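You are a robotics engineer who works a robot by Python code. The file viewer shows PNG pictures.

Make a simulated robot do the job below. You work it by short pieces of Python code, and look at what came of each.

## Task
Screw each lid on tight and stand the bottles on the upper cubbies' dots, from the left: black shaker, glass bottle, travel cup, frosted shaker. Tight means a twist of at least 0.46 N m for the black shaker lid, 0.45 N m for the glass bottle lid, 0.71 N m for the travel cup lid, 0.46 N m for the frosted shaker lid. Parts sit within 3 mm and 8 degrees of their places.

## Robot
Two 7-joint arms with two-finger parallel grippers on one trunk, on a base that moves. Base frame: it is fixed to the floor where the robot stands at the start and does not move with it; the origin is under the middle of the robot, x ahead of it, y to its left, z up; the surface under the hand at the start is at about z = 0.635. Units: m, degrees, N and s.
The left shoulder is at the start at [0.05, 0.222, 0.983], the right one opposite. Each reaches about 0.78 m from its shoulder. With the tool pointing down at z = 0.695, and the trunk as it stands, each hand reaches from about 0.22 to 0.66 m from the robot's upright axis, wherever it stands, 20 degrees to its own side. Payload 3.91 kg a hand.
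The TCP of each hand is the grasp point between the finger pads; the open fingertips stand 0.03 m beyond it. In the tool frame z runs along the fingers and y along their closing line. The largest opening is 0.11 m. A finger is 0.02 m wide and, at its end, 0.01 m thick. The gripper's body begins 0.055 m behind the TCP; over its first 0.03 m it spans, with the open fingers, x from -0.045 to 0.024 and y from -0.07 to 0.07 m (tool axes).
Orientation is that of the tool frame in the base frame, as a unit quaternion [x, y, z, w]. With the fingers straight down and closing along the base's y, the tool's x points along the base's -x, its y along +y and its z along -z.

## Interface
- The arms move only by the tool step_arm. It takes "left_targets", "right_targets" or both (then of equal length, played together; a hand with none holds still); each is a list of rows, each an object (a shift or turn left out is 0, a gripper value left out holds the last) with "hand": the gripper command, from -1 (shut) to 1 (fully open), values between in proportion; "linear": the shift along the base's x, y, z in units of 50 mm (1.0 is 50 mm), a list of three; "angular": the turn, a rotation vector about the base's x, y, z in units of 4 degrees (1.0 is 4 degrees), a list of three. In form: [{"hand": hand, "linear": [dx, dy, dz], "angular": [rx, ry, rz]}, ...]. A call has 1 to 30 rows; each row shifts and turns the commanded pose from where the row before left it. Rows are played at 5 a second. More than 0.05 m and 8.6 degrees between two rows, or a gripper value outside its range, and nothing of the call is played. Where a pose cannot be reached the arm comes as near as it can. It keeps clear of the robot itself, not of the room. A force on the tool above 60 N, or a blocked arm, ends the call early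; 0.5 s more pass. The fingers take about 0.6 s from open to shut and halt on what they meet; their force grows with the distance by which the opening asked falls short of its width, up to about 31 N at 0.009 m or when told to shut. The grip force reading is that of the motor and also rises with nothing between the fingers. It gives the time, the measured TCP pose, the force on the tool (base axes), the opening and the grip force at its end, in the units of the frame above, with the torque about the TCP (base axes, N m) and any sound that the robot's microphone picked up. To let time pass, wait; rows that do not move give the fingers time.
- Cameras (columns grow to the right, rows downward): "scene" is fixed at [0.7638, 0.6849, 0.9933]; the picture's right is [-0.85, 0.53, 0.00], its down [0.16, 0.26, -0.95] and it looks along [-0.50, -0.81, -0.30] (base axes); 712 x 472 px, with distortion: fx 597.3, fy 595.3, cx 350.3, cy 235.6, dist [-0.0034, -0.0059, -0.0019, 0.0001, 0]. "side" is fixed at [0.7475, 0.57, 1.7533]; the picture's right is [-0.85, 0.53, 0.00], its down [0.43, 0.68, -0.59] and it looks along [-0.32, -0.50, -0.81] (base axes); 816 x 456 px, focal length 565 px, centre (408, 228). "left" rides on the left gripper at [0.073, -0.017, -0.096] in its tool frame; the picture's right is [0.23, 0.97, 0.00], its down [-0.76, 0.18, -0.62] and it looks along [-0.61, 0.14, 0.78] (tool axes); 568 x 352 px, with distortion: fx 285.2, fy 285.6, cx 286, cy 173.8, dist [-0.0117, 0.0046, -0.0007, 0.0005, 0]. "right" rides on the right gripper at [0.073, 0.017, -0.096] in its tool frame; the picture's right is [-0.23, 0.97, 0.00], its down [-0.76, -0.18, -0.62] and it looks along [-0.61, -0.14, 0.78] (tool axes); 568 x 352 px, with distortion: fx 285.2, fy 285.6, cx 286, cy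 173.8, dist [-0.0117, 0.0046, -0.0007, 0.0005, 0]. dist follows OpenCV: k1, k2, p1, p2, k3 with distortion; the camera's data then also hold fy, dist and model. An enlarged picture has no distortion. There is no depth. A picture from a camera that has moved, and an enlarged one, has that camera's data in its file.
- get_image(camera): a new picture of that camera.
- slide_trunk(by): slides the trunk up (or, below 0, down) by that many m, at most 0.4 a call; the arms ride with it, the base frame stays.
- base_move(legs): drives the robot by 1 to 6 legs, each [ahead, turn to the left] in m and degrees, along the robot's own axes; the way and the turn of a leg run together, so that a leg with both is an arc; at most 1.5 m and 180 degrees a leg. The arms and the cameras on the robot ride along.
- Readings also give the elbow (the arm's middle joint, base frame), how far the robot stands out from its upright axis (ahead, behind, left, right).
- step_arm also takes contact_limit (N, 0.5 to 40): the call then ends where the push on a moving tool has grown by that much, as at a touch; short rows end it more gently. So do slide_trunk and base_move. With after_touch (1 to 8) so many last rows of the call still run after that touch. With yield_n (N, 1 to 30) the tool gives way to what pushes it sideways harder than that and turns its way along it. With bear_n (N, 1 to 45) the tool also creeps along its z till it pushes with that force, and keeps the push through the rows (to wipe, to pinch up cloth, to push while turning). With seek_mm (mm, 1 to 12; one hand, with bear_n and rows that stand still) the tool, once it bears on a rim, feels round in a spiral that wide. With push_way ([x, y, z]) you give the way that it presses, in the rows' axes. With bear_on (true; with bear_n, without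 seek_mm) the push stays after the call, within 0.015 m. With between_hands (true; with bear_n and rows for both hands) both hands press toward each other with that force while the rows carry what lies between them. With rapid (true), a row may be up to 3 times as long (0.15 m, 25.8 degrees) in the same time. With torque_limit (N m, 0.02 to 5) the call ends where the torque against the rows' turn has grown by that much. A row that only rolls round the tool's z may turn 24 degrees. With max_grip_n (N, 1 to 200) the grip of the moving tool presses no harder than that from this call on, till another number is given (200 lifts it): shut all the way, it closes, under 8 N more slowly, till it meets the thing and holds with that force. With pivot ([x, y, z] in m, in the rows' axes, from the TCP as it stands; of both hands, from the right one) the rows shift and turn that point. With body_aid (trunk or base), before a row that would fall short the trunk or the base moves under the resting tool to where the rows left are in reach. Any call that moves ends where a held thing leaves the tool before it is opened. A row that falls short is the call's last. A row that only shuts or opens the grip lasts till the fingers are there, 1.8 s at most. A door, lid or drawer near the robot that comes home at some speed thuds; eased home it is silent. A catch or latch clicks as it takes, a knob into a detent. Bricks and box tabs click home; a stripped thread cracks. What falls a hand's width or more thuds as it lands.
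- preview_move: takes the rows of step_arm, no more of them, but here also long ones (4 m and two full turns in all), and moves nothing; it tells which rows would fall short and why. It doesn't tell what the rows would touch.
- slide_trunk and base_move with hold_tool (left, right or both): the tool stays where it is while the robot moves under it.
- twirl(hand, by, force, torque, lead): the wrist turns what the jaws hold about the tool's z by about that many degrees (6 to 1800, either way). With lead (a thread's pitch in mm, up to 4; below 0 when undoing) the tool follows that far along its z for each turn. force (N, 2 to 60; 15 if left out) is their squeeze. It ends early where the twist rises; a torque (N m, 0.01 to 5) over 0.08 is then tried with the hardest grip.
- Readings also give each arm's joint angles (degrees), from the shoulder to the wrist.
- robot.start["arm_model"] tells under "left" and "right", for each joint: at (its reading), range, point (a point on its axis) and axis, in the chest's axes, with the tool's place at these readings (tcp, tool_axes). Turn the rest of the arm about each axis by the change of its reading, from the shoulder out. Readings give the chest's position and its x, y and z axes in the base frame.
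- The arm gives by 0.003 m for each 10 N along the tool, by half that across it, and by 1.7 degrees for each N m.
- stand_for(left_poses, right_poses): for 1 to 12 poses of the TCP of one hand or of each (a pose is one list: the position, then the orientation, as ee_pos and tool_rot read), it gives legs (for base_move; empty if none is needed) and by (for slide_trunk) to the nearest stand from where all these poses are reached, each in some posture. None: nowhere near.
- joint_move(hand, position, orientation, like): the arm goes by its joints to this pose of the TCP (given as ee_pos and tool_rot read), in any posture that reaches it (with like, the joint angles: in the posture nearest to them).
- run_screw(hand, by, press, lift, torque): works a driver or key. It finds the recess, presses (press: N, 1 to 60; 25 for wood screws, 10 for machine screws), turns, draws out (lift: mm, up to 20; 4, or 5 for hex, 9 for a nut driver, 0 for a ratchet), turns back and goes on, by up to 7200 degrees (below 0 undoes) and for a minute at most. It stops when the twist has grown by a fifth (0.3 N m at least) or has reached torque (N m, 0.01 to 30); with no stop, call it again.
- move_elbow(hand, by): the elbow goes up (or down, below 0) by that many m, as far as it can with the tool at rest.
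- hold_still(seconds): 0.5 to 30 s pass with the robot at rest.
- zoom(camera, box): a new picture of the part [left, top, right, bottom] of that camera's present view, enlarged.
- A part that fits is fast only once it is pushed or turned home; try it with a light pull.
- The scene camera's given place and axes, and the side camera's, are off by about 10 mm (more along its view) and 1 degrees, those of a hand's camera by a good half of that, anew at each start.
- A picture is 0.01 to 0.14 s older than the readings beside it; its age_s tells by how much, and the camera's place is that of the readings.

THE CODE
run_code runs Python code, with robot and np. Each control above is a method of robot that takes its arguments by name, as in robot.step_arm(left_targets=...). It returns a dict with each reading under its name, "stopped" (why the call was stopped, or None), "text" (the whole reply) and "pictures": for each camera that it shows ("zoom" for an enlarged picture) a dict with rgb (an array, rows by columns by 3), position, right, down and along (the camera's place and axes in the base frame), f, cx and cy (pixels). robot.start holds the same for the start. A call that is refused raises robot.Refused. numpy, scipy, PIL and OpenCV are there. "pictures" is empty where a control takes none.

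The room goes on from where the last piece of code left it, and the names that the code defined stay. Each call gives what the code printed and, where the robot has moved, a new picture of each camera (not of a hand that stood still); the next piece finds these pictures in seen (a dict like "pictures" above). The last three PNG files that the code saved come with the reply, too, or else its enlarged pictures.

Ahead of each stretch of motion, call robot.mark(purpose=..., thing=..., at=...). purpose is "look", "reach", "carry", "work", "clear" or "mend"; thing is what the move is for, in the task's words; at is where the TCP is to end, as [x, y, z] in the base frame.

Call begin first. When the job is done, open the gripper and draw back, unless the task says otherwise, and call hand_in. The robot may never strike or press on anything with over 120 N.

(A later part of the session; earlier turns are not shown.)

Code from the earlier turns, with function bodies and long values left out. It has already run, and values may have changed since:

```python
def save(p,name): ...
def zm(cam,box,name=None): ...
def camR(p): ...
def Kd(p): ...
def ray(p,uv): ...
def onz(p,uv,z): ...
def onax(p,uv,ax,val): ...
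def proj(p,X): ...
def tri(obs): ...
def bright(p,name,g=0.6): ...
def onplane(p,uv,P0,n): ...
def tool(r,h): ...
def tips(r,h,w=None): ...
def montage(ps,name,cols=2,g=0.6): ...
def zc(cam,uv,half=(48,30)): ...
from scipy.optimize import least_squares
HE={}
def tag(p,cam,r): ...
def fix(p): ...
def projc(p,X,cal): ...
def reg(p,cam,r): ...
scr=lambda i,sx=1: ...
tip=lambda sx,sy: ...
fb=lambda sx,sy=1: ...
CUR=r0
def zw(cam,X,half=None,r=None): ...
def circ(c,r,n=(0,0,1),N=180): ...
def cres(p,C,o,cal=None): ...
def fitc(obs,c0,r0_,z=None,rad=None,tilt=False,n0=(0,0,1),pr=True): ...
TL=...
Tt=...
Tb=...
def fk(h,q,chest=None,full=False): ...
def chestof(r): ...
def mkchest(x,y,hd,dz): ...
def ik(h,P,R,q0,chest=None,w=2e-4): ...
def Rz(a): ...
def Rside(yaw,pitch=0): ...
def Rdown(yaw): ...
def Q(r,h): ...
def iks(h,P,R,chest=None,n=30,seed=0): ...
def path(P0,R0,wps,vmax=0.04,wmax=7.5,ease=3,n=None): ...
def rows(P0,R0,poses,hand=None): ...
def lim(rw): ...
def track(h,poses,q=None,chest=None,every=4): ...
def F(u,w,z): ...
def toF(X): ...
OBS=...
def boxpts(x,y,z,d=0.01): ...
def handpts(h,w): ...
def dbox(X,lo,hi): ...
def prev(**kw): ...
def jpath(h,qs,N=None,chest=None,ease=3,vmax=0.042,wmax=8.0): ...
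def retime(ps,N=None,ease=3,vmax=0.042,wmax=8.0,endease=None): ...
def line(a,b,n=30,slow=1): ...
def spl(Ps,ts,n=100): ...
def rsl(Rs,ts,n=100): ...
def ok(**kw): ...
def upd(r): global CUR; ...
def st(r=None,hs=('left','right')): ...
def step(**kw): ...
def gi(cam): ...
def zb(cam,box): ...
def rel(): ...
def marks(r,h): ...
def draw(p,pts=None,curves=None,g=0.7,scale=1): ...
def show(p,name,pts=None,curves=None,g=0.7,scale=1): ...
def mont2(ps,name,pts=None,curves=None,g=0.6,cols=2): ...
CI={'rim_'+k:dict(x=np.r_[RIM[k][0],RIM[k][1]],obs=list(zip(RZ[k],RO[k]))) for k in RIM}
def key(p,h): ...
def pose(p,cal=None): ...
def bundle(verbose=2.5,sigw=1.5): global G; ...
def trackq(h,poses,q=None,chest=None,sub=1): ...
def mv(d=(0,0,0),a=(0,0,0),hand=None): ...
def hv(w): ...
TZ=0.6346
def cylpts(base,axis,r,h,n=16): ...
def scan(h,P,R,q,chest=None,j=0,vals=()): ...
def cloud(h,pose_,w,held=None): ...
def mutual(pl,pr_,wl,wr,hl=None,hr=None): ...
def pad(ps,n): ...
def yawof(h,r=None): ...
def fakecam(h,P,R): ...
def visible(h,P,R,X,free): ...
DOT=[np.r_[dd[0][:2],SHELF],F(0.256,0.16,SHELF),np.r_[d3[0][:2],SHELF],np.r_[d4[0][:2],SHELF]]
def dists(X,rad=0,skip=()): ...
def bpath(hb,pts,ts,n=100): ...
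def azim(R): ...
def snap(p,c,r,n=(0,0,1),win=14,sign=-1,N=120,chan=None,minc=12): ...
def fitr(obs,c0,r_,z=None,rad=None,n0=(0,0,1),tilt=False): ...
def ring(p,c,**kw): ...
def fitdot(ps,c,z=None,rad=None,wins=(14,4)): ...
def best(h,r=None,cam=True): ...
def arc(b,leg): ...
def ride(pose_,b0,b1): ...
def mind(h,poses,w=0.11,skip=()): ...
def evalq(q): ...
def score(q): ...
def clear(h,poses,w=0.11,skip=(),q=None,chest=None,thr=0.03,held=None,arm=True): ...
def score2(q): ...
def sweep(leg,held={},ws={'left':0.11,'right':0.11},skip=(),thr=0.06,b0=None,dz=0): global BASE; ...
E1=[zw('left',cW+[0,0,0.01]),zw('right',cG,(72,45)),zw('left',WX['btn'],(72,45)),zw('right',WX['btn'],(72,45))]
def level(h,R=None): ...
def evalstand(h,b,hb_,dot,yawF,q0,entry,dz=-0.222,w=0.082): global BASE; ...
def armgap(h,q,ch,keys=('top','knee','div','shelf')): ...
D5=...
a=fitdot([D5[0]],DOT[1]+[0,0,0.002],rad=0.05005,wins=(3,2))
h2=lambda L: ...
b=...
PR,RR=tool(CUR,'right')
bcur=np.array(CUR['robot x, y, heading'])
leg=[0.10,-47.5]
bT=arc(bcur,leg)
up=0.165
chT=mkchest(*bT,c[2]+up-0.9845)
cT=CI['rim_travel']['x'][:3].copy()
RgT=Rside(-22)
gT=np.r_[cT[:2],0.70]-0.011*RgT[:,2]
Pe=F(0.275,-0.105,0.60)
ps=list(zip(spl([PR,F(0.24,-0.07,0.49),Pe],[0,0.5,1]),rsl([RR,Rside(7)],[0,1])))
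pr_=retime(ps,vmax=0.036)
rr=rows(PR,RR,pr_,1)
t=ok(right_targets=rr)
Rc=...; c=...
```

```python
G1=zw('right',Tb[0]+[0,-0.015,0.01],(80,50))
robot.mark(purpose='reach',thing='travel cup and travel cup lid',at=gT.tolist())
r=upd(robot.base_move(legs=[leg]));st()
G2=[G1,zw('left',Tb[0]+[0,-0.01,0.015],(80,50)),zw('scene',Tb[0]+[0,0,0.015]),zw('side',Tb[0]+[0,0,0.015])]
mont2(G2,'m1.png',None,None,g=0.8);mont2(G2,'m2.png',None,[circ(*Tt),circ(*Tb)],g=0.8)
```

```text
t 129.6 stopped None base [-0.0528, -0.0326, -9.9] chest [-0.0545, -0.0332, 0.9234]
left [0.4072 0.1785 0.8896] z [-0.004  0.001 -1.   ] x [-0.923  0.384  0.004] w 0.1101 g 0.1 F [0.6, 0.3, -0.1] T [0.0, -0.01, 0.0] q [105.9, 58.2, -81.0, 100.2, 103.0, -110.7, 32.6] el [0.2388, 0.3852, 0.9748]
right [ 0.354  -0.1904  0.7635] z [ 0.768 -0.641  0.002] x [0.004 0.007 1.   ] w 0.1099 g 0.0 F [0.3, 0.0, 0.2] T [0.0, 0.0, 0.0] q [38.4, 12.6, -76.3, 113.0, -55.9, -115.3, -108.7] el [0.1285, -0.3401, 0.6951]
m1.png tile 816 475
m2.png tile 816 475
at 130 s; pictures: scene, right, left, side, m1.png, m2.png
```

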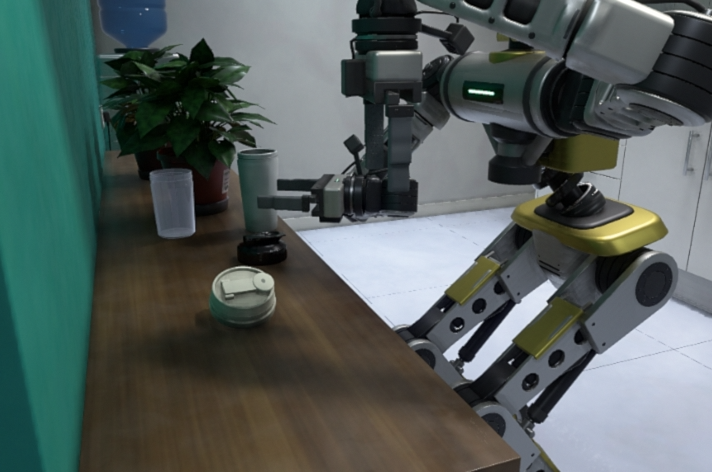

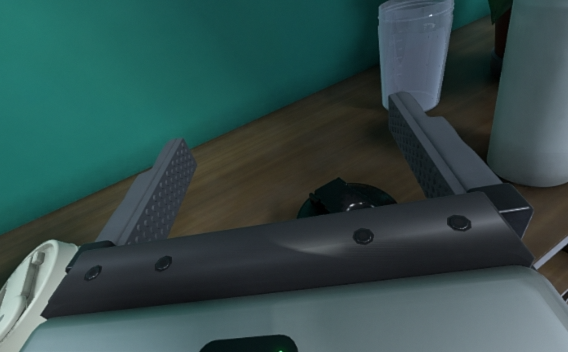

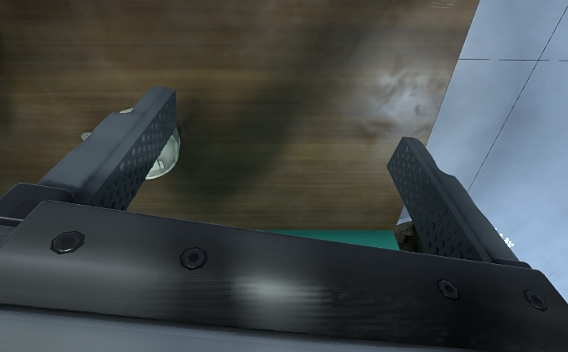

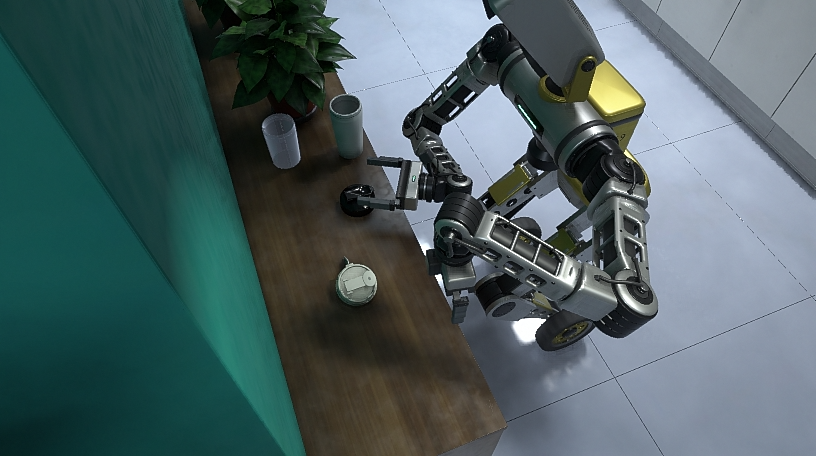

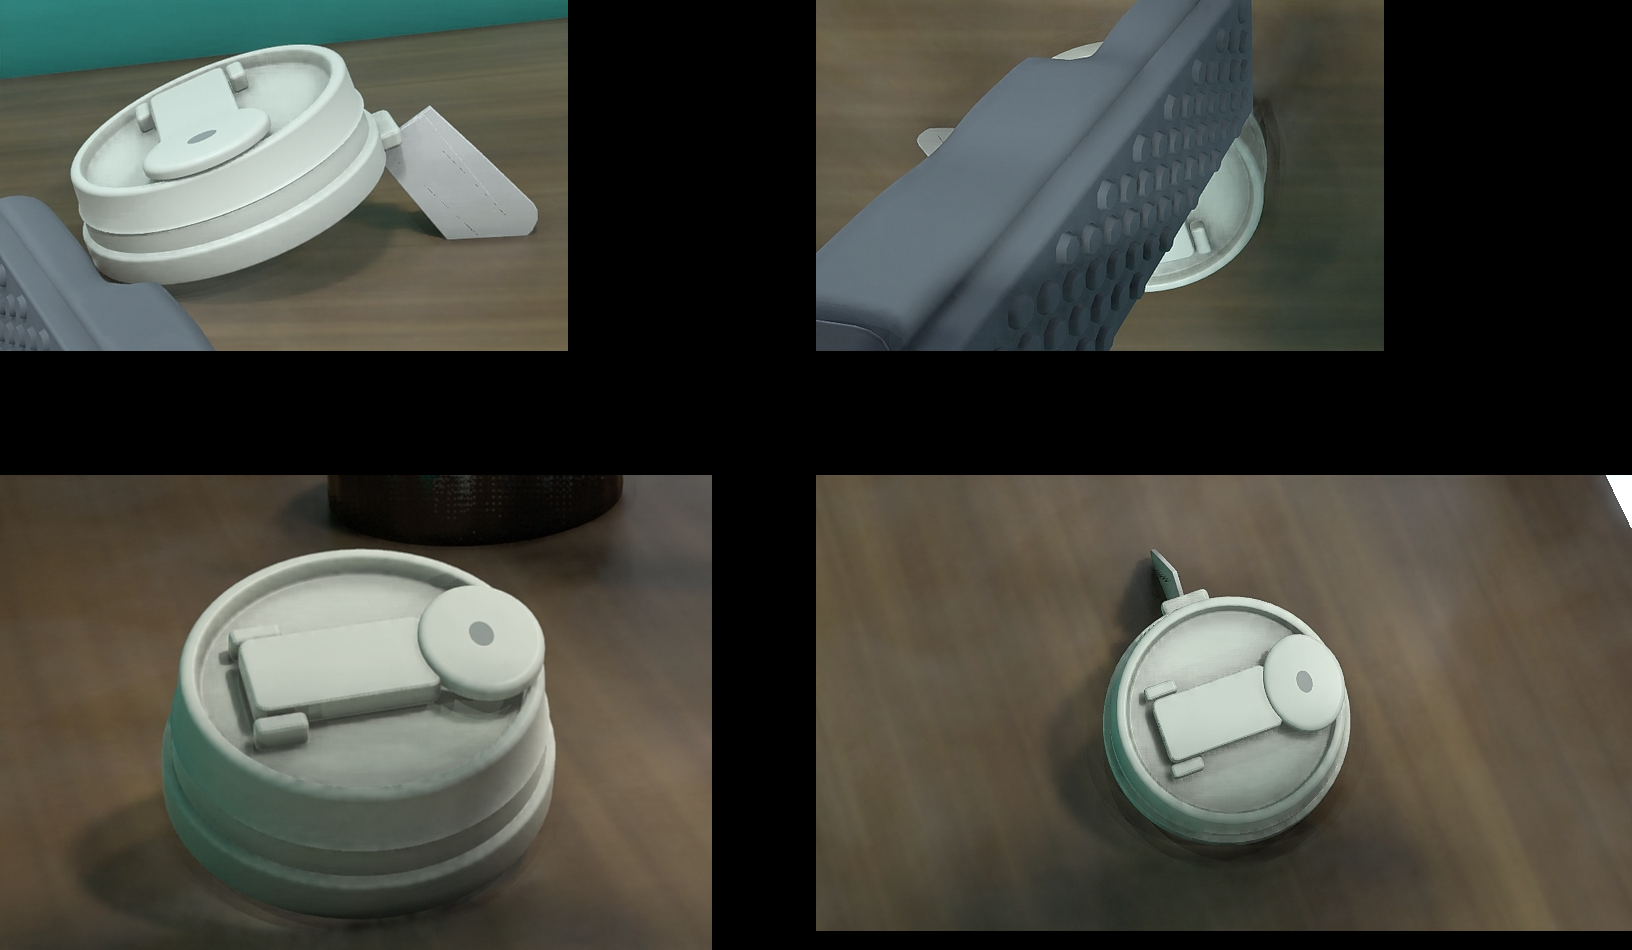

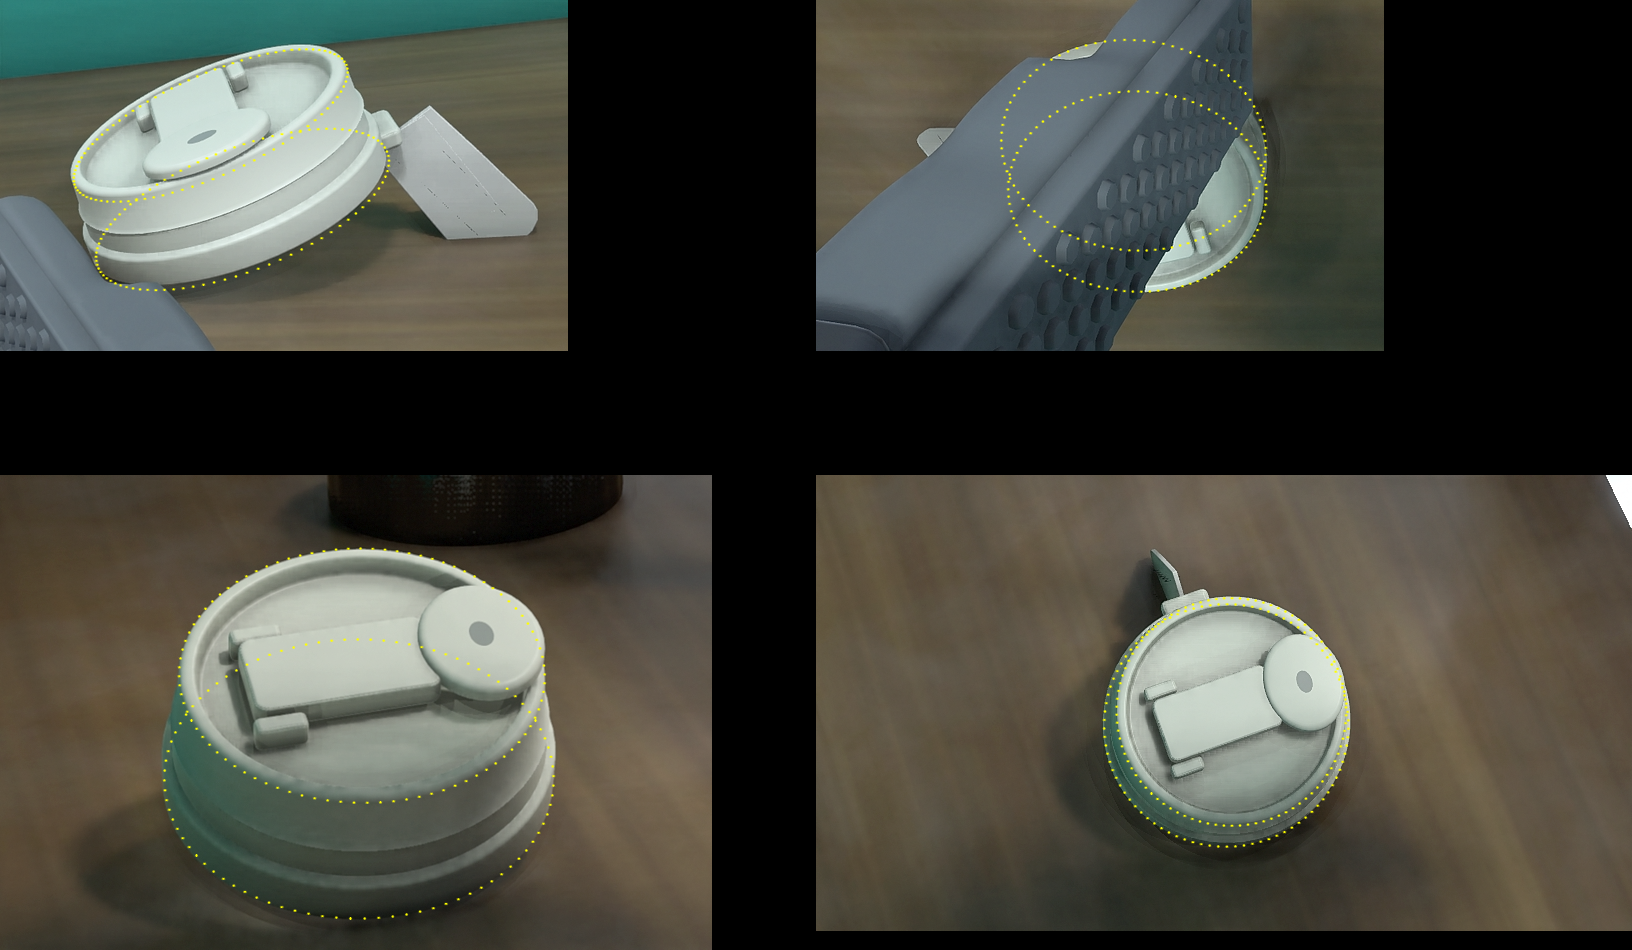

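```python
OT=[(G2[0],dict(L=71,R=348,T=44),dict(R=387,p=[(200,275),(300,240),(350,208)])),
(G2[2],dict(L=180,T=74,B=327),dict(L=162,R=555,B=442)),(G2[3],dict(T=122,L=297,B=349),dict(L=287,R=534,B=370)),
(TL[2],dict(L=210,R=446,T=118,B=315),dict(T=52,L=177)),(TL[3],dict(B=302),dict(T=27,L=326)),(E1[2],dict(L=104,T=106),dict(T=50,R=511)),(E1[3],dict(L=179,B=243),dict(B=328))]
def fT(x):
    n=np.r_[x[3:5],1];n/=np.linalg.norm(n);r=[]
    for i,(p,a,b) in enumerate(OT):
        off=x[8+3*i:11+3*i]*(p['cam'] in HE)
        r+=cres(p,circ(x[:3]+off+n*x[5],x[6],n,360),a)+cres(p,circ(x[:3]+off,x[7],n,360),b)
    return np.r_[r,x[8:]/0.0007]
s=least_squares(fT,np.r_[Tb[0],0.07,0.42,0.034,0.0415,0.0453,np.zeros(21)],x_scale=0.001,loss='soft_l1');x=s.x
nT=np.r_[x[3:5],1];nT/=np.linalg.norm(nT);bTl=x[:3].copy();print(bTl,nT,np.degrees(np.arccos(nT[2])),x[5:8],np.round(s.fun[:-21],1));print('lowest',bTl[2]-x[7]*np.hypot(*nT[:2]))
tipS=tri([(TL[1],(348,89)),(TL[2],(64,56)),(TL[3],(153,144))])[0];sd_=tipS-bTl;sd_-=nT*(sd_@nT);sd_/=np.linalg.norm(sd_);print('strap dir',sd_,np.degrees(np.arctan2(sd_[1],sd_[0])))
X=onplane(G1,[(430,106),(537,210),(533,233),(447,238),(388,160),(478,279)],bTl+x[8:11],np.cross(nT,sd_))-bTl-x[8:11];print(np.c_[X@sd_,X@nT])
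```

```text
[ 0.4996 -0.0337  0.6532] [0.0737 0.378  0.9229] 22.65301495565139 [0.0332 0.0416 0.0457] [ 0.4 -1.2 -0.   1.   0.7 -0.   0.  -1.1  0.  -0.2  0.6  0.  -0.4 -0.3  3.1  0.6 -0.2 -0.8  1.5 -0.3  0.2  0.3 -1.7  0.3  0.2  0.   0.3  0.2 -0.5 -0.1  0.1
  0.5  0.1  0.   0. ]
lowest 0.6356128665459423
strap dir [-0.1613 -0.9087  0.3851] -100.06468215021376
[[ 0.0587  0.0057]
 [ 0.0783 -0.0441]
 [ 0.0762 -0.0522]
 [ 0.0549 -0.0436]
 [ 0.0453 -0.0073]
 [ 0.0601 -0.0635]]
at 130 s; pictures: none, as the robot has not moved
```

```python
PL,RL=best('left');PR,RR=best('right')
RgTL=np.c_[sd_,np.cross(-nT,sd_),-nT];gTL=bTl+0.031*nT;print(np.linalg.det(RgTL))
ps=list(zip(spl([PL,(0.485,0.075,0.82),gTL+0.065*nT],[0,0.6,1]),rsl([RL,RgTL],[0,1])))+line((gTL+0.065*nT,RgTL),(gTL,RgTL),slow=2.2)
pl=retime(ps);N=len(pl);print(lim(rows(PL,RL,pl)));track('left',pl,every=6);clear('left',pl,thr=0.04)
RgT=Rside(-42);gT=np.r_[cT[:2],0.694]-0.013*RgT[:,2];preT=gT-0.075*RgT[:,2]+[0,0,0.003]
ps=list(zip(spl([PR,(0.272,-0.27,0.735),preT],[0,0.55,1]),rsl([RR,RgT],[0,1])))+line((preT,RgT),(gT,RgT),slow=1.6)
pr_=retime(ps,N=N);print(lim(rows(PR,RR,pr_)));track('right',pr_,every=4);clear('right',pr_,thr=0.045);mutual(pl,pr_,0.11,0.11)
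print(ok(left_targets=rows(PL,RL,pl,1),right_targets=rows(PR,RR,pr_,1)))
```

```text
1.0
(19, np.float64(0.022), np.float64(7.92))
0 [0.411 0.174 0.888] [ 106.   58.  -81.   99.  103. -110.   35.] el [0.24 0.38 0.97] 
6 [0.471 0.103 0.843] [ 100.   43.  -85.   80.  106. -101.   72.] el [0.29 0.32 0.96] 
12 [0.503 0.022 0.765] [ 91.  35. -88.  72. 108. -82. 115.] el [0.31 0.28 0.93] 
18 [ 0.502 -0.022  0.682] [ 83.  30. -91.  70. 104. -70. 126.] el [0.32 0.26 0.89] 
left clear: [('finger', 'lidT', 0.007, 18), ('finger', 'top', 0.015, 18), ('body', 'lidT', 0.021, 18)]
(19, np.float64(0.0206), np.float64(0.22))
0 [ 0.35  -0.193  0.762] [  36.   13.  -75.  114.  -58. -114. -110.] el [ 0.12 -0.34  0.69] 
4 [ 0.295 -0.239  0.747] [  27.   23.  -75.  126.  -65. -114. -110.] el [ 0.07 -0.38  0.67] 
8 [ 0.255 -0.305  0.721] [  19.   40.  -75.  133.  -64. -112.  -99.] el [ 0.01 -0.45  0.7 ] 
12 [ 0.249 -0.369  0.696] [  16.   53.  -72.  132.  -58. -106.  -85.] el [-0.03 -0.49  0.74] 
16 [ 0.287 -0.403  0.694] [ 20.  56. -67. 127. -50. -99. -81.] el [-0.02 -0.51  0.75] 
18 [ 0.295 -0.41   0.694] [ 21.  56. -67. 125. -49. -97. -80.] el [-0.02 -0.51  0.76] 
right clear: [('finger', 'travel', 0.011, 17), ('body', 'top', 0.012, 18), ('body', 'travel', 0.025, 18), ('finger', 'lidA', 0.035, 8)]
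mutual [0.221 0.226 0.238 0.252 0.267 0.286 0.305 0.325 0.344 0.362 0.373 0.372 0.354 0.336 0.327 0.323 0.32  0.319 0.318]
every row is in reach
at 130 s; pictures: scene, side
```

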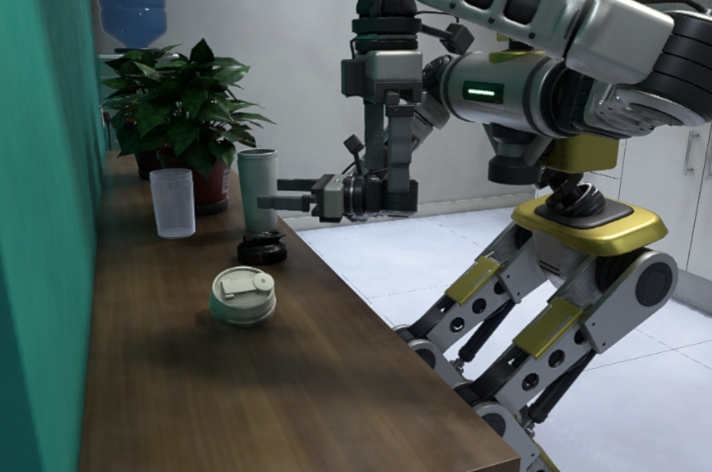

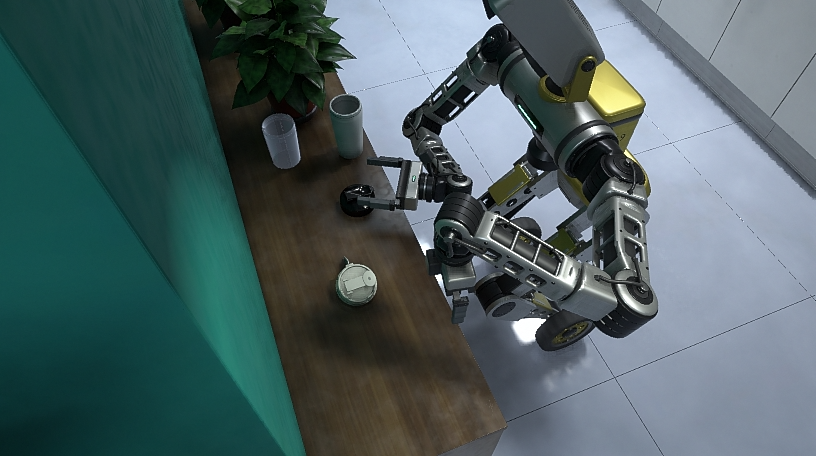

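```python
import inspect
st()
print(len(pl),len(pr_))
print('gTL',gTL,'gT',gT)
print(RgTL); print(RgT)
print(ok(left_targets=rows(PL,RL,pl,1),right_targets=rows(PR,RR,pr_,1)))
print(list(OBS.keys()))
```

```text
t 129.6 stopped None base [-0.0528, -0.0326, -9.9] chest [-0.0545, -0.0332, 0.9234]
left [0.4072 0.1785 0.8896] z [-0.004  0.001 -1.   ] x [-0.923  0.384  0.004] w 0.1101 g 0.1 F [0.6, 0.3, -0.1] T [0.0, -0.01, 0.0] q [105.9, 58.2, -81.0, 100.2, 103.0, -110.7, 32.6] el [0.2388, 0.3852, 0.9748]
right [ 0.354  -0.1904  0.7635] z [ 0.768 -0.641  0.002] x [0.004 0.007 1.   ] w 0.1099 g 0.0 F [0.3, 0.0, 0.2] T [0.0, 0.0, 0.0] q [38.4, 12.6, -76.3, 113.0, -55.9, -115.3, -108.7] el [0.1285, -0.3401, 0.6951]
19 19
gTL [ 0.5019 -0.022   0.6818] gT [ 0.2952 -0.41    0.694 ]
[[-0.1613 -0.9842 -0.0737]
 [-0.9087  0.1772 -0.378 ]
 [ 0.3851  0.006  -0.9229]]
[[ 0.     -0.6691  0.7431]
 [ 0.     -0.7431 -0.6691]
 [ 1.      0.      0.    ]]
every row is in reach
['travel', 'frost', 'lidA', 'lidT', 'strap', 'plant', 'pot', 'black', 'loop', 'glass', 'leaf1', 'leaf2']
at 130 s; pictures: scene, side
```

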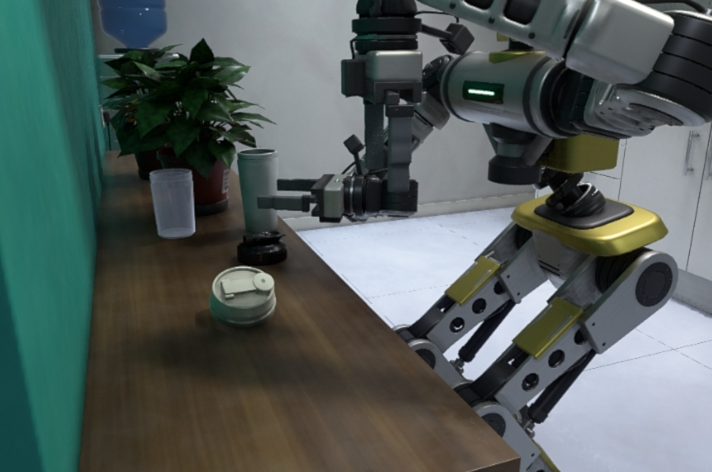

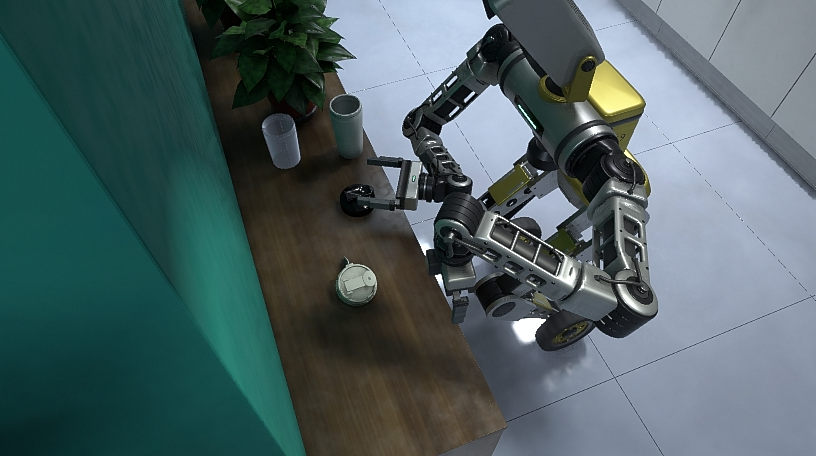

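```python
print('PL',PL,'PR',PR)
for i,(a,b) in enumerate(zip(pl,pr_)): print(i,np.round(a[0],3),np.round(b[0],3),round(azim(b[1][:,2]),1))
print(clear('left',pl,skip=('lidT',)))
print(clear('right',pr_))
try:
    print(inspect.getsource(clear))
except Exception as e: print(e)
for k,v in OBS.items(): print(k, v if not hasattr(v,'shape') else v.shape)
```

```text
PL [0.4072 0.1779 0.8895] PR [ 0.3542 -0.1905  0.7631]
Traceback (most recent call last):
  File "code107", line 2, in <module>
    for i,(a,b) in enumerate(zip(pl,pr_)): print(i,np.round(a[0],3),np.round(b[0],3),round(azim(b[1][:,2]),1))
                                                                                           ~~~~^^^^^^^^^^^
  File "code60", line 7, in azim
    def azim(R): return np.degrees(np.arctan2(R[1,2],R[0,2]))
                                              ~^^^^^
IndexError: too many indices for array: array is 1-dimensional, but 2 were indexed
at 130 s; pictures: none, as the robot has not moved
```

```python
for i,(a,b) in enumerate(zip(pl,pr_)): print(i,np.round(a[0],3),np.round(b[0],3),round(azim(b[1]),1))
print(clear('left',pl,skip=('lidT',)))
print(clear('right',pr_))
for k,v in OBS.items(): print(k, v if not hasattr(v,'shape') else v.shape)
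```

```text
0 [0.411 0.174 0.888] [ 0.35  -0.193  0.762] -39.9
1 [0.418 0.167 0.885] [ 0.339 -0.2    0.76 ] -40.1
2 [0.43  0.155 0.878] [ 0.324 -0.211  0.757] -40.2
3 [0.442 0.142 0.871] [ 0.309 -0.224  0.752] -40.4
4 [0.452 0.129 0.862] [ 0.295 -0.239  0.747] -40.6
5 [0.462 0.116 0.853] [ 0.282 -0.254  0.741] -40.9
6 [0.471 0.103 0.843] [ 0.272 -0.27   0.735] -41.1
7 [0.478 0.09  0.832] [ 0.263 -0.288  0.728] -41.3
8 [0.484 0.076 0.821] [ 0.255 -0.305  0.721] -41.5
9 [0.49  0.063 0.809] [ 0.248 -0.323  0.713] -41.6
10 [0.495 0.049 0.796] [ 0.243 -0.342  0.705] -41.8
11 [0.5   0.035 0.781] [ 0.24  -0.36   0.697] -42.0
12 [0.503 0.022 0.765] [ 0.249 -0.369  0.696] -42.0
13 [0.506 0.008 0.748] [ 0.259 -0.377  0.696] -42.0
14 [ 0.506 -0.002  0.731] [ 0.268 -0.386  0.695] -42.0
15 [ 0.504 -0.009  0.713] [ 0.278 -0.395  0.695] -42.0
16 [ 0.503 -0.016  0.697] [ 0.287 -0.403  0.694] -42.0
17 [ 0.502 -0.02   0.686] [ 0.293 -0.408  0.694] -42.0
18 [ 0.502 -0.022  0.682] [ 0.295 -0.41   0.694] -42.0
left clear: [('finger', 'top', 0.015, 18)]
None
right clear: [('finger', 'travel', 0.011, 17), ('body', 'top', 0.012, 18), ('body', 'travel', 0.025, 18)]
None
travel [array([ 0.3063, -0.4163]), 0.041, 0.635, 0.798]
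frost [array([ 0.4653, -0.4798]), 0.041, 0.635, 0.762]
lidA [array([ 0.377 , -0.2483]), 0.045, 0.635, 0.68]
lidT [array([ 0.501, -0.03 ]), 0.047, 0.635, 0.7]
strap [array([ 0.488, -0.1  ]), 0.025, 0.635, 0.675]
plant [array([ 0.367, -0.67 ]), 0.17, 0.73, 0.97]
pot [array([ 0.367, -0.64 ]), 0.085, 0.635, 0.78]
black [array([0.535 , 0.2556]), 0.047, 0.3558, 0.5358]
loop [array([0.5257, 0.2065]), 0.025, 0.5208, 0.5358]
glass [array([0.507 , 0.1081]), 0.041, 0.3558, 0.5208]
leaf1 [array([ 0.385, -0.505]), 0.015, 0.732, 0.8]
leaf2 [array([ 0.345, -0.485]), 0.018, 0.755, 0.82]
at 130 s; pictures: none, as the robot has not moved
```

```python
robot.mark(purpose='reach',thing='travel cup and travel cup lid',at=gT.tolist())
r=step(left_targets=rows(PL,RL,pl,1),right_targets=rows(PR,RR,pr_,1))
for h,g,Rg in (('left',gTL,RgTL),('right',gT,RgT)):
    P,R=best(h); print(h,P, 'err tool',R.T@(g-P))
```

```text
t 133.8 stopped None base [-0.0527, -0.0326, -9.9] chest [-0.0543, -0.0332, 0.9232]
left [ 0.5009 -0.0233  0.6816] z [-0.071 -0.379 -0.923] x [-0.162 -0.908  0.386] w 0.1101 g 0.1 F [0.1, -0.1, 0.7] T [-0.03, 0.01, -0.04] q [83.4, 29.6, -91.9, 69.6, 105.0, -69.2, 125.8] el [0.3172, 0.2551, 0.8912]
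right [ 0.2946 -0.4109  0.6947] z [ 0.742 -0.67   0.001] x [0.001 0.003 1.   ] w 0.1099 g 0.0 F [1.1, -0.4, -0.2] T [0.03, 0.04, -0.04] q [2.2, 48.5, -44.1, 125.3, -55.7, -85.9, -89.0] el [-0.0611, -0.4788, 0.7139]
  * left joints allow a turn about the tool's z of [290.0, -50.0]
  * right joints allow a turn about the tool's z of [280.0, -90.0]
left [ 0.5012 -0.0228  0.6812] err tool [-0.0006 -0.0006 -0.0009]
right [ 0.2948 -0.4111  0.695 ] err tool [-0.001  -0.001  -0.0005]
at 134 s; pictures: scene, right, left, side
```

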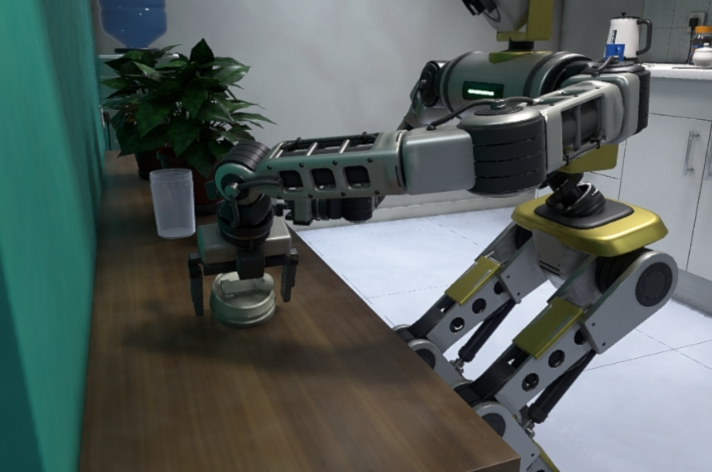

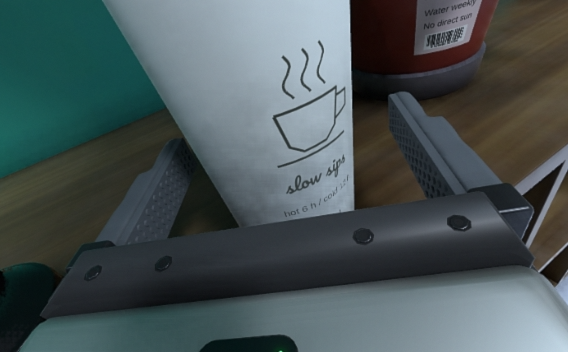

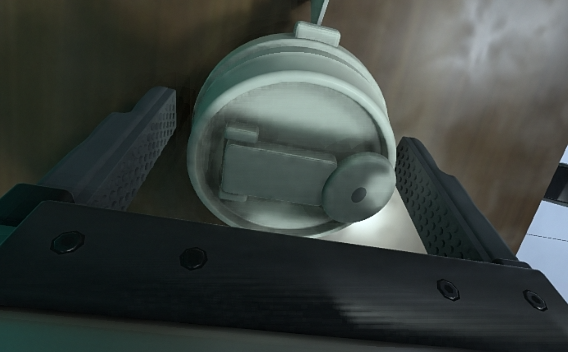

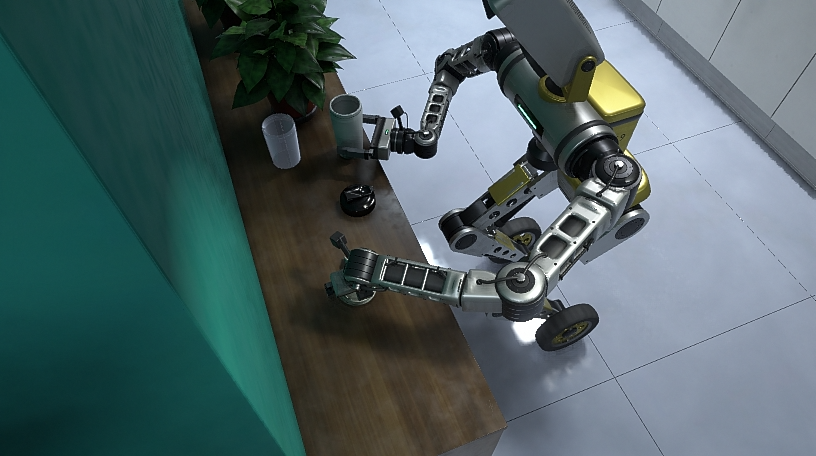

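```python
pL=gi('left'); pR=gi('right')
cv=[circ(bTl+0.033*nT,0.0416,nT),circ(bTl+0.0*nT,0.0457,nT),circ(bTl+0.016*nT,0.0457,nT)]
show(pL,'a.png',curves=cv,scale=2)
cv2_=[circ(np.r_[cT[:2],z],0.0315+(z-TZ)/0.162*0.009) for z in (0.64,0.694,0.75)]
show(pR,'b.png',curves=cv2_,scale=2)
pS=zw('scene',bTl+0.02*nT,0.09)
show(pS,'c.png',curves=cv)
```

```text
Traceback (most recent call last):
  File "code111", line 6, in <module>
    pS=zw('scene',bTl+0.02*nT,0.09)
  File "code14", line 9, in zw
    p=zc(cam,uv,half); reg(p,cam,CUR); return fix(p)
  File "code11", line 11, in zc
    x0=int(round(min(max(uv[0]-half[0],0),W-2*half[0])));y0=int(round(min(max(uv[1]-half[1],0),H-2*half[1])))
                               ~~~~^^^
TypeError: 'float' object is not subscriptable
at 134 s; pictures: a.png, b.png
```

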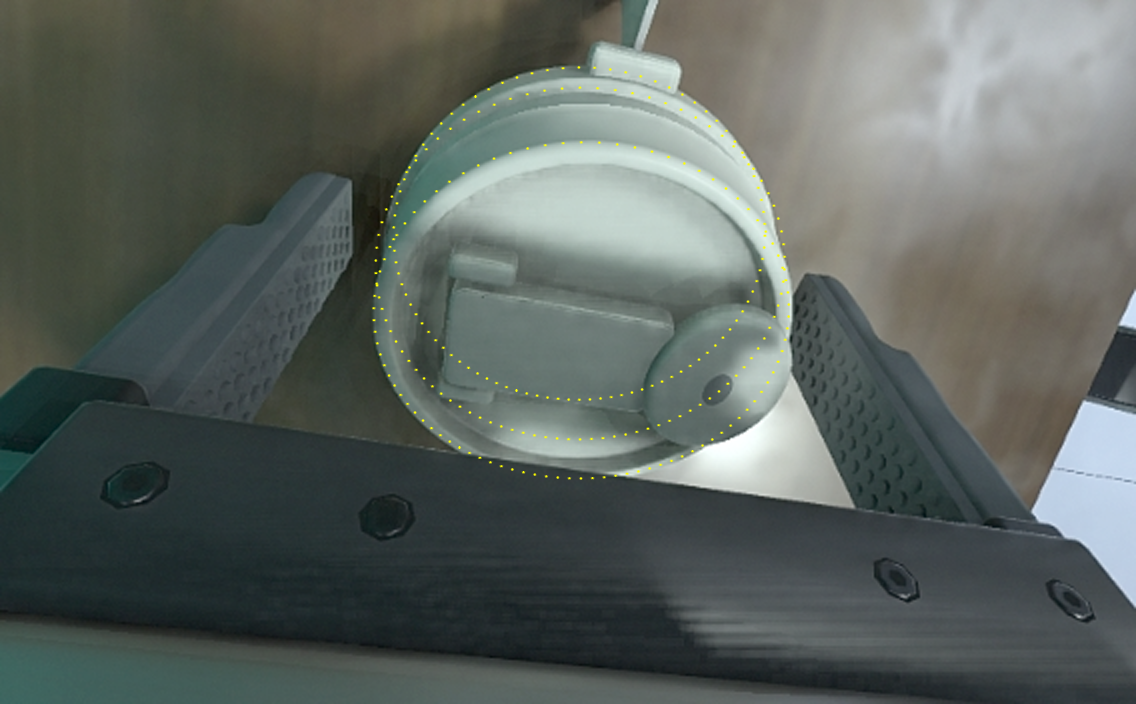

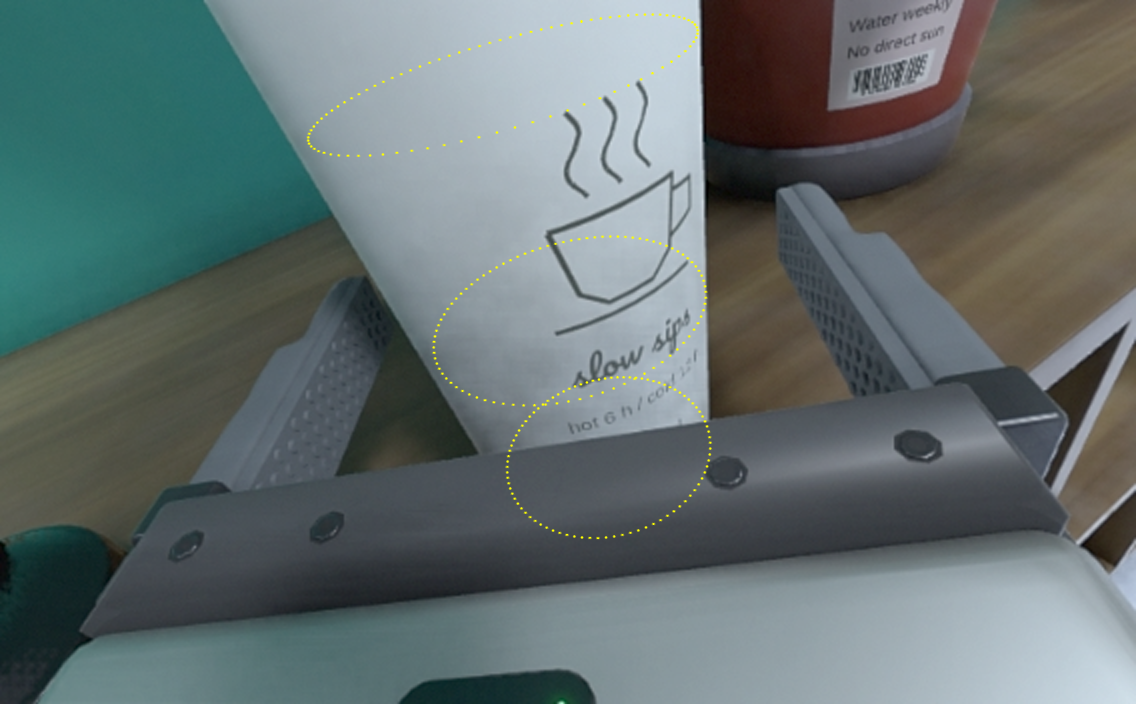

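```python
def ray(p,uv):
    d=np.array(p['right'])*(uv[0]-p['cx'])/p['f']+np.array(p['down'])*(uv[1]-p['cy'])/p['f']+np.array(p['along']); return d/np.linalg.norm(d)
print({k:(v if k!='rgb' else v.shape) for k,v in pR.items()})
import cv2
g=cv2.GaussianBlur(pR['rgb'].astype(np.float32),(0,0),0.8)
def edge_row(y,x0,x1):
    seg=g[y,x0:x1]; d=np.linalg.norm(seg[2:]-seg[:-2],axis=1); i=int(np.argmax(d))
    if 0<i<len(d)-1:
        a,b,c=d[i-1:i+2]; i=i+0.5*(a-c)/(a-2*b+c)
    return x0+1+i
P,R=best('right')
o=np.array(pR['position'])
Ls=[];Rs=[]
for y in range(5,210,10):
    xl=103+(238-103)*y/225; xr=350+4*y/210
    a=edge_row(y,int(xl-8),int(xl+8)); b=edge_row(y,int(xr-8),int(xr+8))
    Ls.append((a,y));Rs.append((b,y))
from scipy.optimize import least_squares
def res(x):
    c=cT[:2]+x[0]*R[:2,1]; out=[]
    for uv in Ls+Rs:
        d=ray(pR,uv); t=((c-o[:2])@d[:2])/(d[:2]@d[:2]); X=o+t*d
        out.append(np.linalg.norm(X[:2]-c)-(x[1]+x[2]*(X[2]-0.694)))
    return np.array(out)
s=least_squares(res,[0,0.036,0.05],loss='soft_l1',f_scale=0.0003); print(s.x,np.round(res(s.x)*1000,1))
cTn=np.r_[cT[:2]+s.x[0]*R[:2,1],0.694]
print(R.T@(cTn-P))
```

```text
{'position': array([ 0.202 , -0.3541,  0.7732]), 'right': array([-0.6479, -0.7284, -0.223 ]), 'down': array([-0.349,  0.544, -0.763]), 'along': array([ 0.6771, -0.4165, -0.6067]), 'f': 285.2, 'cx': 286.0, 'cy': 173.8, 'fy': 285.6, 'dist': array([-0.0117,  0.0046, -0.0007,  0.0005,  0.    ]), 'model': 'radial', 'age_s': 0.04, 'rgb': (352, 568, 3), 'cam': 'right', 'tools': {'left': (array([ 0.5009, -0.0233,  0.6816]), array([[-0.1624, -0.9841, -0.0714],
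       [-0.9081,  0.1774, -0.3793],
       [ 0.3859,  0.0032, -0.9225]])), 'right': (array([ 0.2946, -0.4109,  0.6947]), array([[ 0.001 , -0.6704,  0.742 ],
       [ 0.0026, -0.742 , -0.6704],
       [ 1.    ,  0.0026,  0.001 ]]))}, 'w': {'left': 0.1101, 'right': 0.1099}, 'pos0': array([ 0.2118, -0.3594,  0.7693]), 'R0': array([[-0.6522, -0.3438,  0.6756],
       [-0.7239,  0.5471, -0.4204],
       [-0.2251, -0.7632, -0.6057]])}
[-0.0012  0.0361  0.0611] [-0.  -0.  -0.1 -0.  -0.  -0.  -0.  -0.   0.  -0.  -0.   0.   0.   0.  -0.   0.   0.   0.   0.   0.1 -0.  -0.   0.  -0.  -0.   0.   0.1  0.  -0.   0.1  0.1
  0.  -0.   0.  -0.  -0.1 -0.  -0.  -0.  -0.1 -0.  -0. ]
[-0.001  -0.0022  0.0125]
at 134 s; pictures: none, as the robot has not moved
```

```python
PLb,RLb=best('left'); PRb,RRb=best('right')
dl=RLb@np.array([-0.0003,-0.0005,-0.0005]); dr=RRb@np.array([0,-0.002,0])
robot.mark(purpose='reach',thing='travel cup and travel cup lid',at=(PRb+dr).tolist())
r=step(left_targets=[mv(dl,hand=hv(0.100)),mv(hand=hv(0.094)),mv(hand=-1)],right_targets=[mv(dr,hand=hv(0.094)),mv(hand=hv(0.080)),mv(hand=-1)],max_grip_n=200)
```

```text
t 135.2 stopped None base [-0.0527, -0.0326, -9.9] chest [-0.0543, -0.0332, 0.9232]
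left [ 0.5027 -0.0215  0.6823] z [-0.074 -0.379 -0.922] x [-0.162 -0.908  0.386] w 0.0888 g 30.9 F [-0.3, 0.1, 0.9] T [0.0, 0.02, 0.0] q [83.4, 29.5, -91.8, 69.1, 105.1, -69.4, 125.5] el [0.3206, 0.2566, 0.894]
right [ 0.2958 -0.4092  0.6947] z [ 0.743 -0.669  0.001] x [0.001 0.001 1.   ] w 0.0718 g 31.0 F [0.3, -0.3, -0.5] T [-0.02, -0.01, 0.0] q [2.5, 47.9, -44.3, 125.1, -55.9, -86.0, -89.5] el [-0.062, -0.4728, 0.7121]
  * left_mean force [0.06, 0.01, -0.02]
  * right_mean force [0.05, -0.06, 0.03]
  * left joints allow a turn about the tool's z of [290.0, -50.0]
  * right joints allow a turn about the tool's z of [280.0, -90.0]
at 135 s; pictures: scene, right, left, side
```

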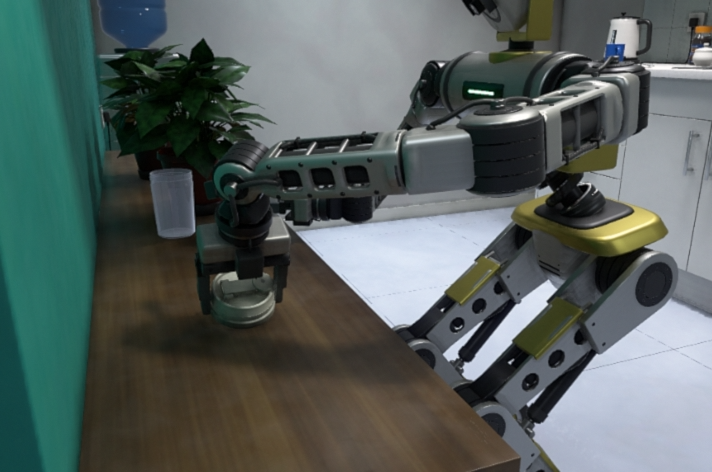

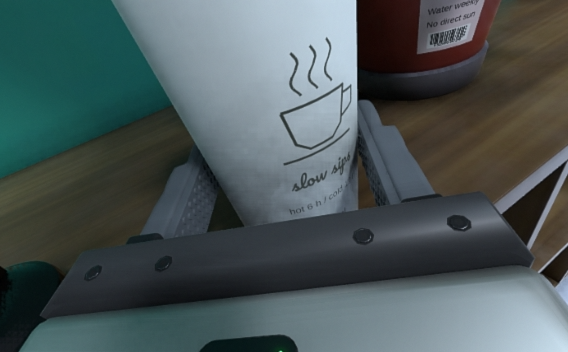

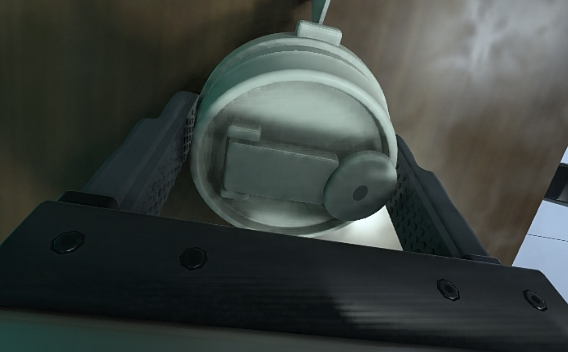

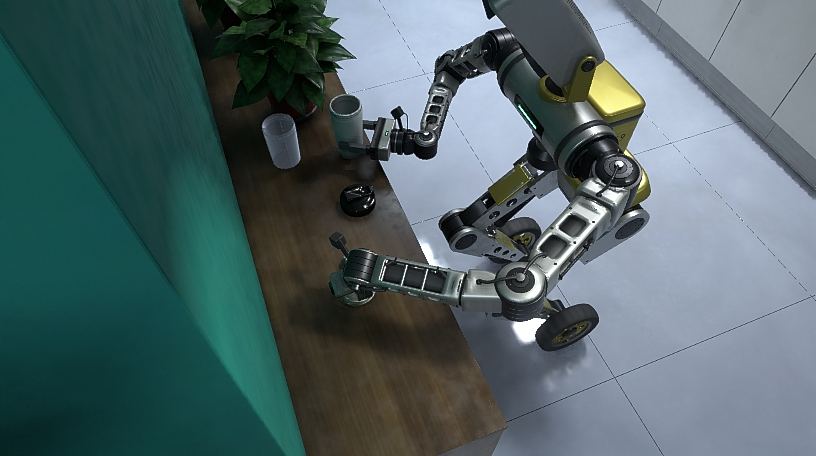

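```python
PL,RL=best('left'); PR,RR=best('right')
hbT=RR.T@(np.r_[cTn[:2],TZ]-PR); hbT[1]=0
hlT=RL.T@(bTl-PL); print('hbT',hbT,'hlT',hlT,'n in tool',RL.T@nT, 'tag in tool',RL.T@sd_)
print('lidA F',toF(np.array([0.3765,-0.2493,0.6])),'cup F',toF(np.r_[cT[:2],0]),'base F',toF(np.array([-0.0527,-0.0326,0])))
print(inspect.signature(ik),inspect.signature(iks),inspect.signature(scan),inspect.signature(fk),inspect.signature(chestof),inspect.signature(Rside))
qL=np.array(Q(CUR,'left')); qR=np.array(Q(CUR,'right')); ch=chestof(CUR)
print(qL,qR)
print(ik('left',PL,RL,qL,ch))
print([ (j['range']) for j in robot.start['arm_model']['left']['joints']] if 'joints' in robot.start['arm_model']['left'] else robot.start['arm_model']['left'].keys())
```

```text
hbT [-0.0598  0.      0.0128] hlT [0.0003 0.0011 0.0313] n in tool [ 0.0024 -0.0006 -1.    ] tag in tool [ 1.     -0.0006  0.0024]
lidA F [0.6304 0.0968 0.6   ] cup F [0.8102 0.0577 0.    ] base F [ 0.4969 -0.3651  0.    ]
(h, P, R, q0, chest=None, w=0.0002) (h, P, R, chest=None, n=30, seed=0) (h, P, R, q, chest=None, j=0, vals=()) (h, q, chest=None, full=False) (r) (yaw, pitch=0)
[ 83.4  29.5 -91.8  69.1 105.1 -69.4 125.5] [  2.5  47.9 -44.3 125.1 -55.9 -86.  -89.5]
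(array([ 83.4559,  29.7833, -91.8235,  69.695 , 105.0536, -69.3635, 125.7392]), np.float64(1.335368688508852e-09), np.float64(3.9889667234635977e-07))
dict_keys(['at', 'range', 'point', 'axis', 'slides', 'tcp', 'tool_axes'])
at 135 s; pictures: none, as the robot has not moved
```

```python
print(robot.start['arm_model']['left']['range']); print(robot.start['arm_model']['right']['range'])
print('Rdown(0)',Rdown(0))
for u,w in ((0.44,0.07),(0.47,0.07),(0.50,0.07),(0.47,0.09),(0.50,0.09),(0.47,0.055)):
    c=F(u,w,TZ)
    for yaw in (-20,-10,0,10):
        Rr=Rside(yaw); Pr=c-Rr@hbT
        q,e1,e2=ik('right',Pr,Rr,qR,ch)
        print((u,w),yaw,np.round(q,0),round(e1,4))
    for yw in (60,):
        q,e1,e2=ik('left',np.r_[c[:2],0.835],Rdown(yw),qL,ch); print('   L',np.round(c,3),yw,np.round(q,0),round(e1,4))
```

```text
[[-66.0, 170.0], [-23.0, 147.0], [-147.0, 147.0], [2.0, 144.0], [-164.0, 164.0], [-115.0, 115.0], [-172.0, 172.0]]
[[-66.0, 170.0], [-23.0, 147.0], [-147.0, 147.0], [2.0, 144.0], [-164.0, 164.0], [-115.0, 115.0], [-172.0, 172.0]]
Rdown(0) [[-1.  0.  0.]
 [ 0.  1.  0.]
 [ 0.  0. -1.]]
(0.44, 0.07) -20 [  19.   -4.  -70.   94.  -72.  -84. -104.] 0.0
(0.44, 0.07) -10 [  19.    3.  -71.  101.  -67.  -75. -105.] 0.0
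(0.44, 0.07) 0 [  20.   10.  -71.  107.  -61.  -66. -105.] 0.0
(0.44, 0.07) 10 [  22.   17.  -71.  111.  -56.  -56. -104.] 0.0
   L [ 0.385 -0.057  0.635] 60 [107.  22. -93.  92. 106. -93. 140.] 0.0
(0.47, 0.07) -20 [  18.    1.  -69.  100.  -71.  -83. -105.] 0.0
(0.47, 0.07) -10 [  18.    8.  -70.  106.  -66.  -74. -105.] 0.0
(0.47, 0.07) 0 [  19.   15.  -70.  111.  -60.  -65. -104.] 0.0
(0.47, 0.07) 10 [  21.   22.  -69.  115.  -55.  -54. -102.] 0.0
   L [ 0.38  -0.087  0.635] 60 [107.  17. -93.  89. 106. -93. 142.] 0.0
(0.5, 0.07) -20 [  17.    7.  -68.  105.  -69.  -82. -105.] 0.0
(0.5, 0.07) -10 [  17.   14.  -68.  111.  -64.  -73. -104.] 0.0
(0.5, 0.07) 0 [  18.   21.  -68.  116.  -59.  -63. -103.] 0.0
(0.5, 0.07) 10 [  20.   28.  -68.  118.  -55.  -52. -101.] 0.0
   L [ 0.374 -0.116  0.635] 60 [107.  12. -93.  85. 106. -92. 143.] 0.0
(0.47, 0.09) -20 [  20.    1.  -68.   97.  -69.  -81. -104.] 0.0
(0.47, 0.09) -10 [  20.    8.  -68.  104.  -64.  -72. -104.] 0.0
(0.47, 0.09) 0 [  21.   15.  -68.  109.  -58.  -63. -103.] 0.0
(0.47, 0.09) 10 [  23.   22.  -68.  112.  -53.  -52. -102.] 0.0
   L [ 0.4   -0.09   0.635] 60 [106.  16. -93.  83. 105. -93. 138.] 0.0
(0.5, 0.09) -20 [  19.    6.  -67.  103.  -67.  -80. -104.] 0.0
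(0.5, 0.09) -10 [  19.   13.  -67.  109.  -62.  -71. -104.] 0.0
(0.5, 0.09) 0 [  20.   21.  -67.  113.  -57.  -61. -102.] 0.0
(0.5, 0.09) 10 [  22.   27.  -66.  115.  -53.  -50. -100.] 0.0
   L [ 0.394 -0.12   0.635] 60 [106.  10. -93.  79. 106. -93. 139.] 0.0
(0.47, 0.055) -20 [  16.    2.  -70.  102.  -72.  -84. -105.] 0.0
(0.47, 0.055) -10 [  16.    9.  -71.  108.  -67.  -75. -105.] 0.0
(0.47, 0.055) 0 [  17.   16.  -71.  113.  -62.  -66. -105.] 0.0
(0.47, 0.055) 10 [  19.   23.  -70.  117.  -57.  -55. -103.] 0.0
   L [ 0.365 -0.084  0.635] 60 [107.  18. -93.  93. 107. -92. 145.] 0.0
at 135 s; pictures: none, as the robot has not moved
```

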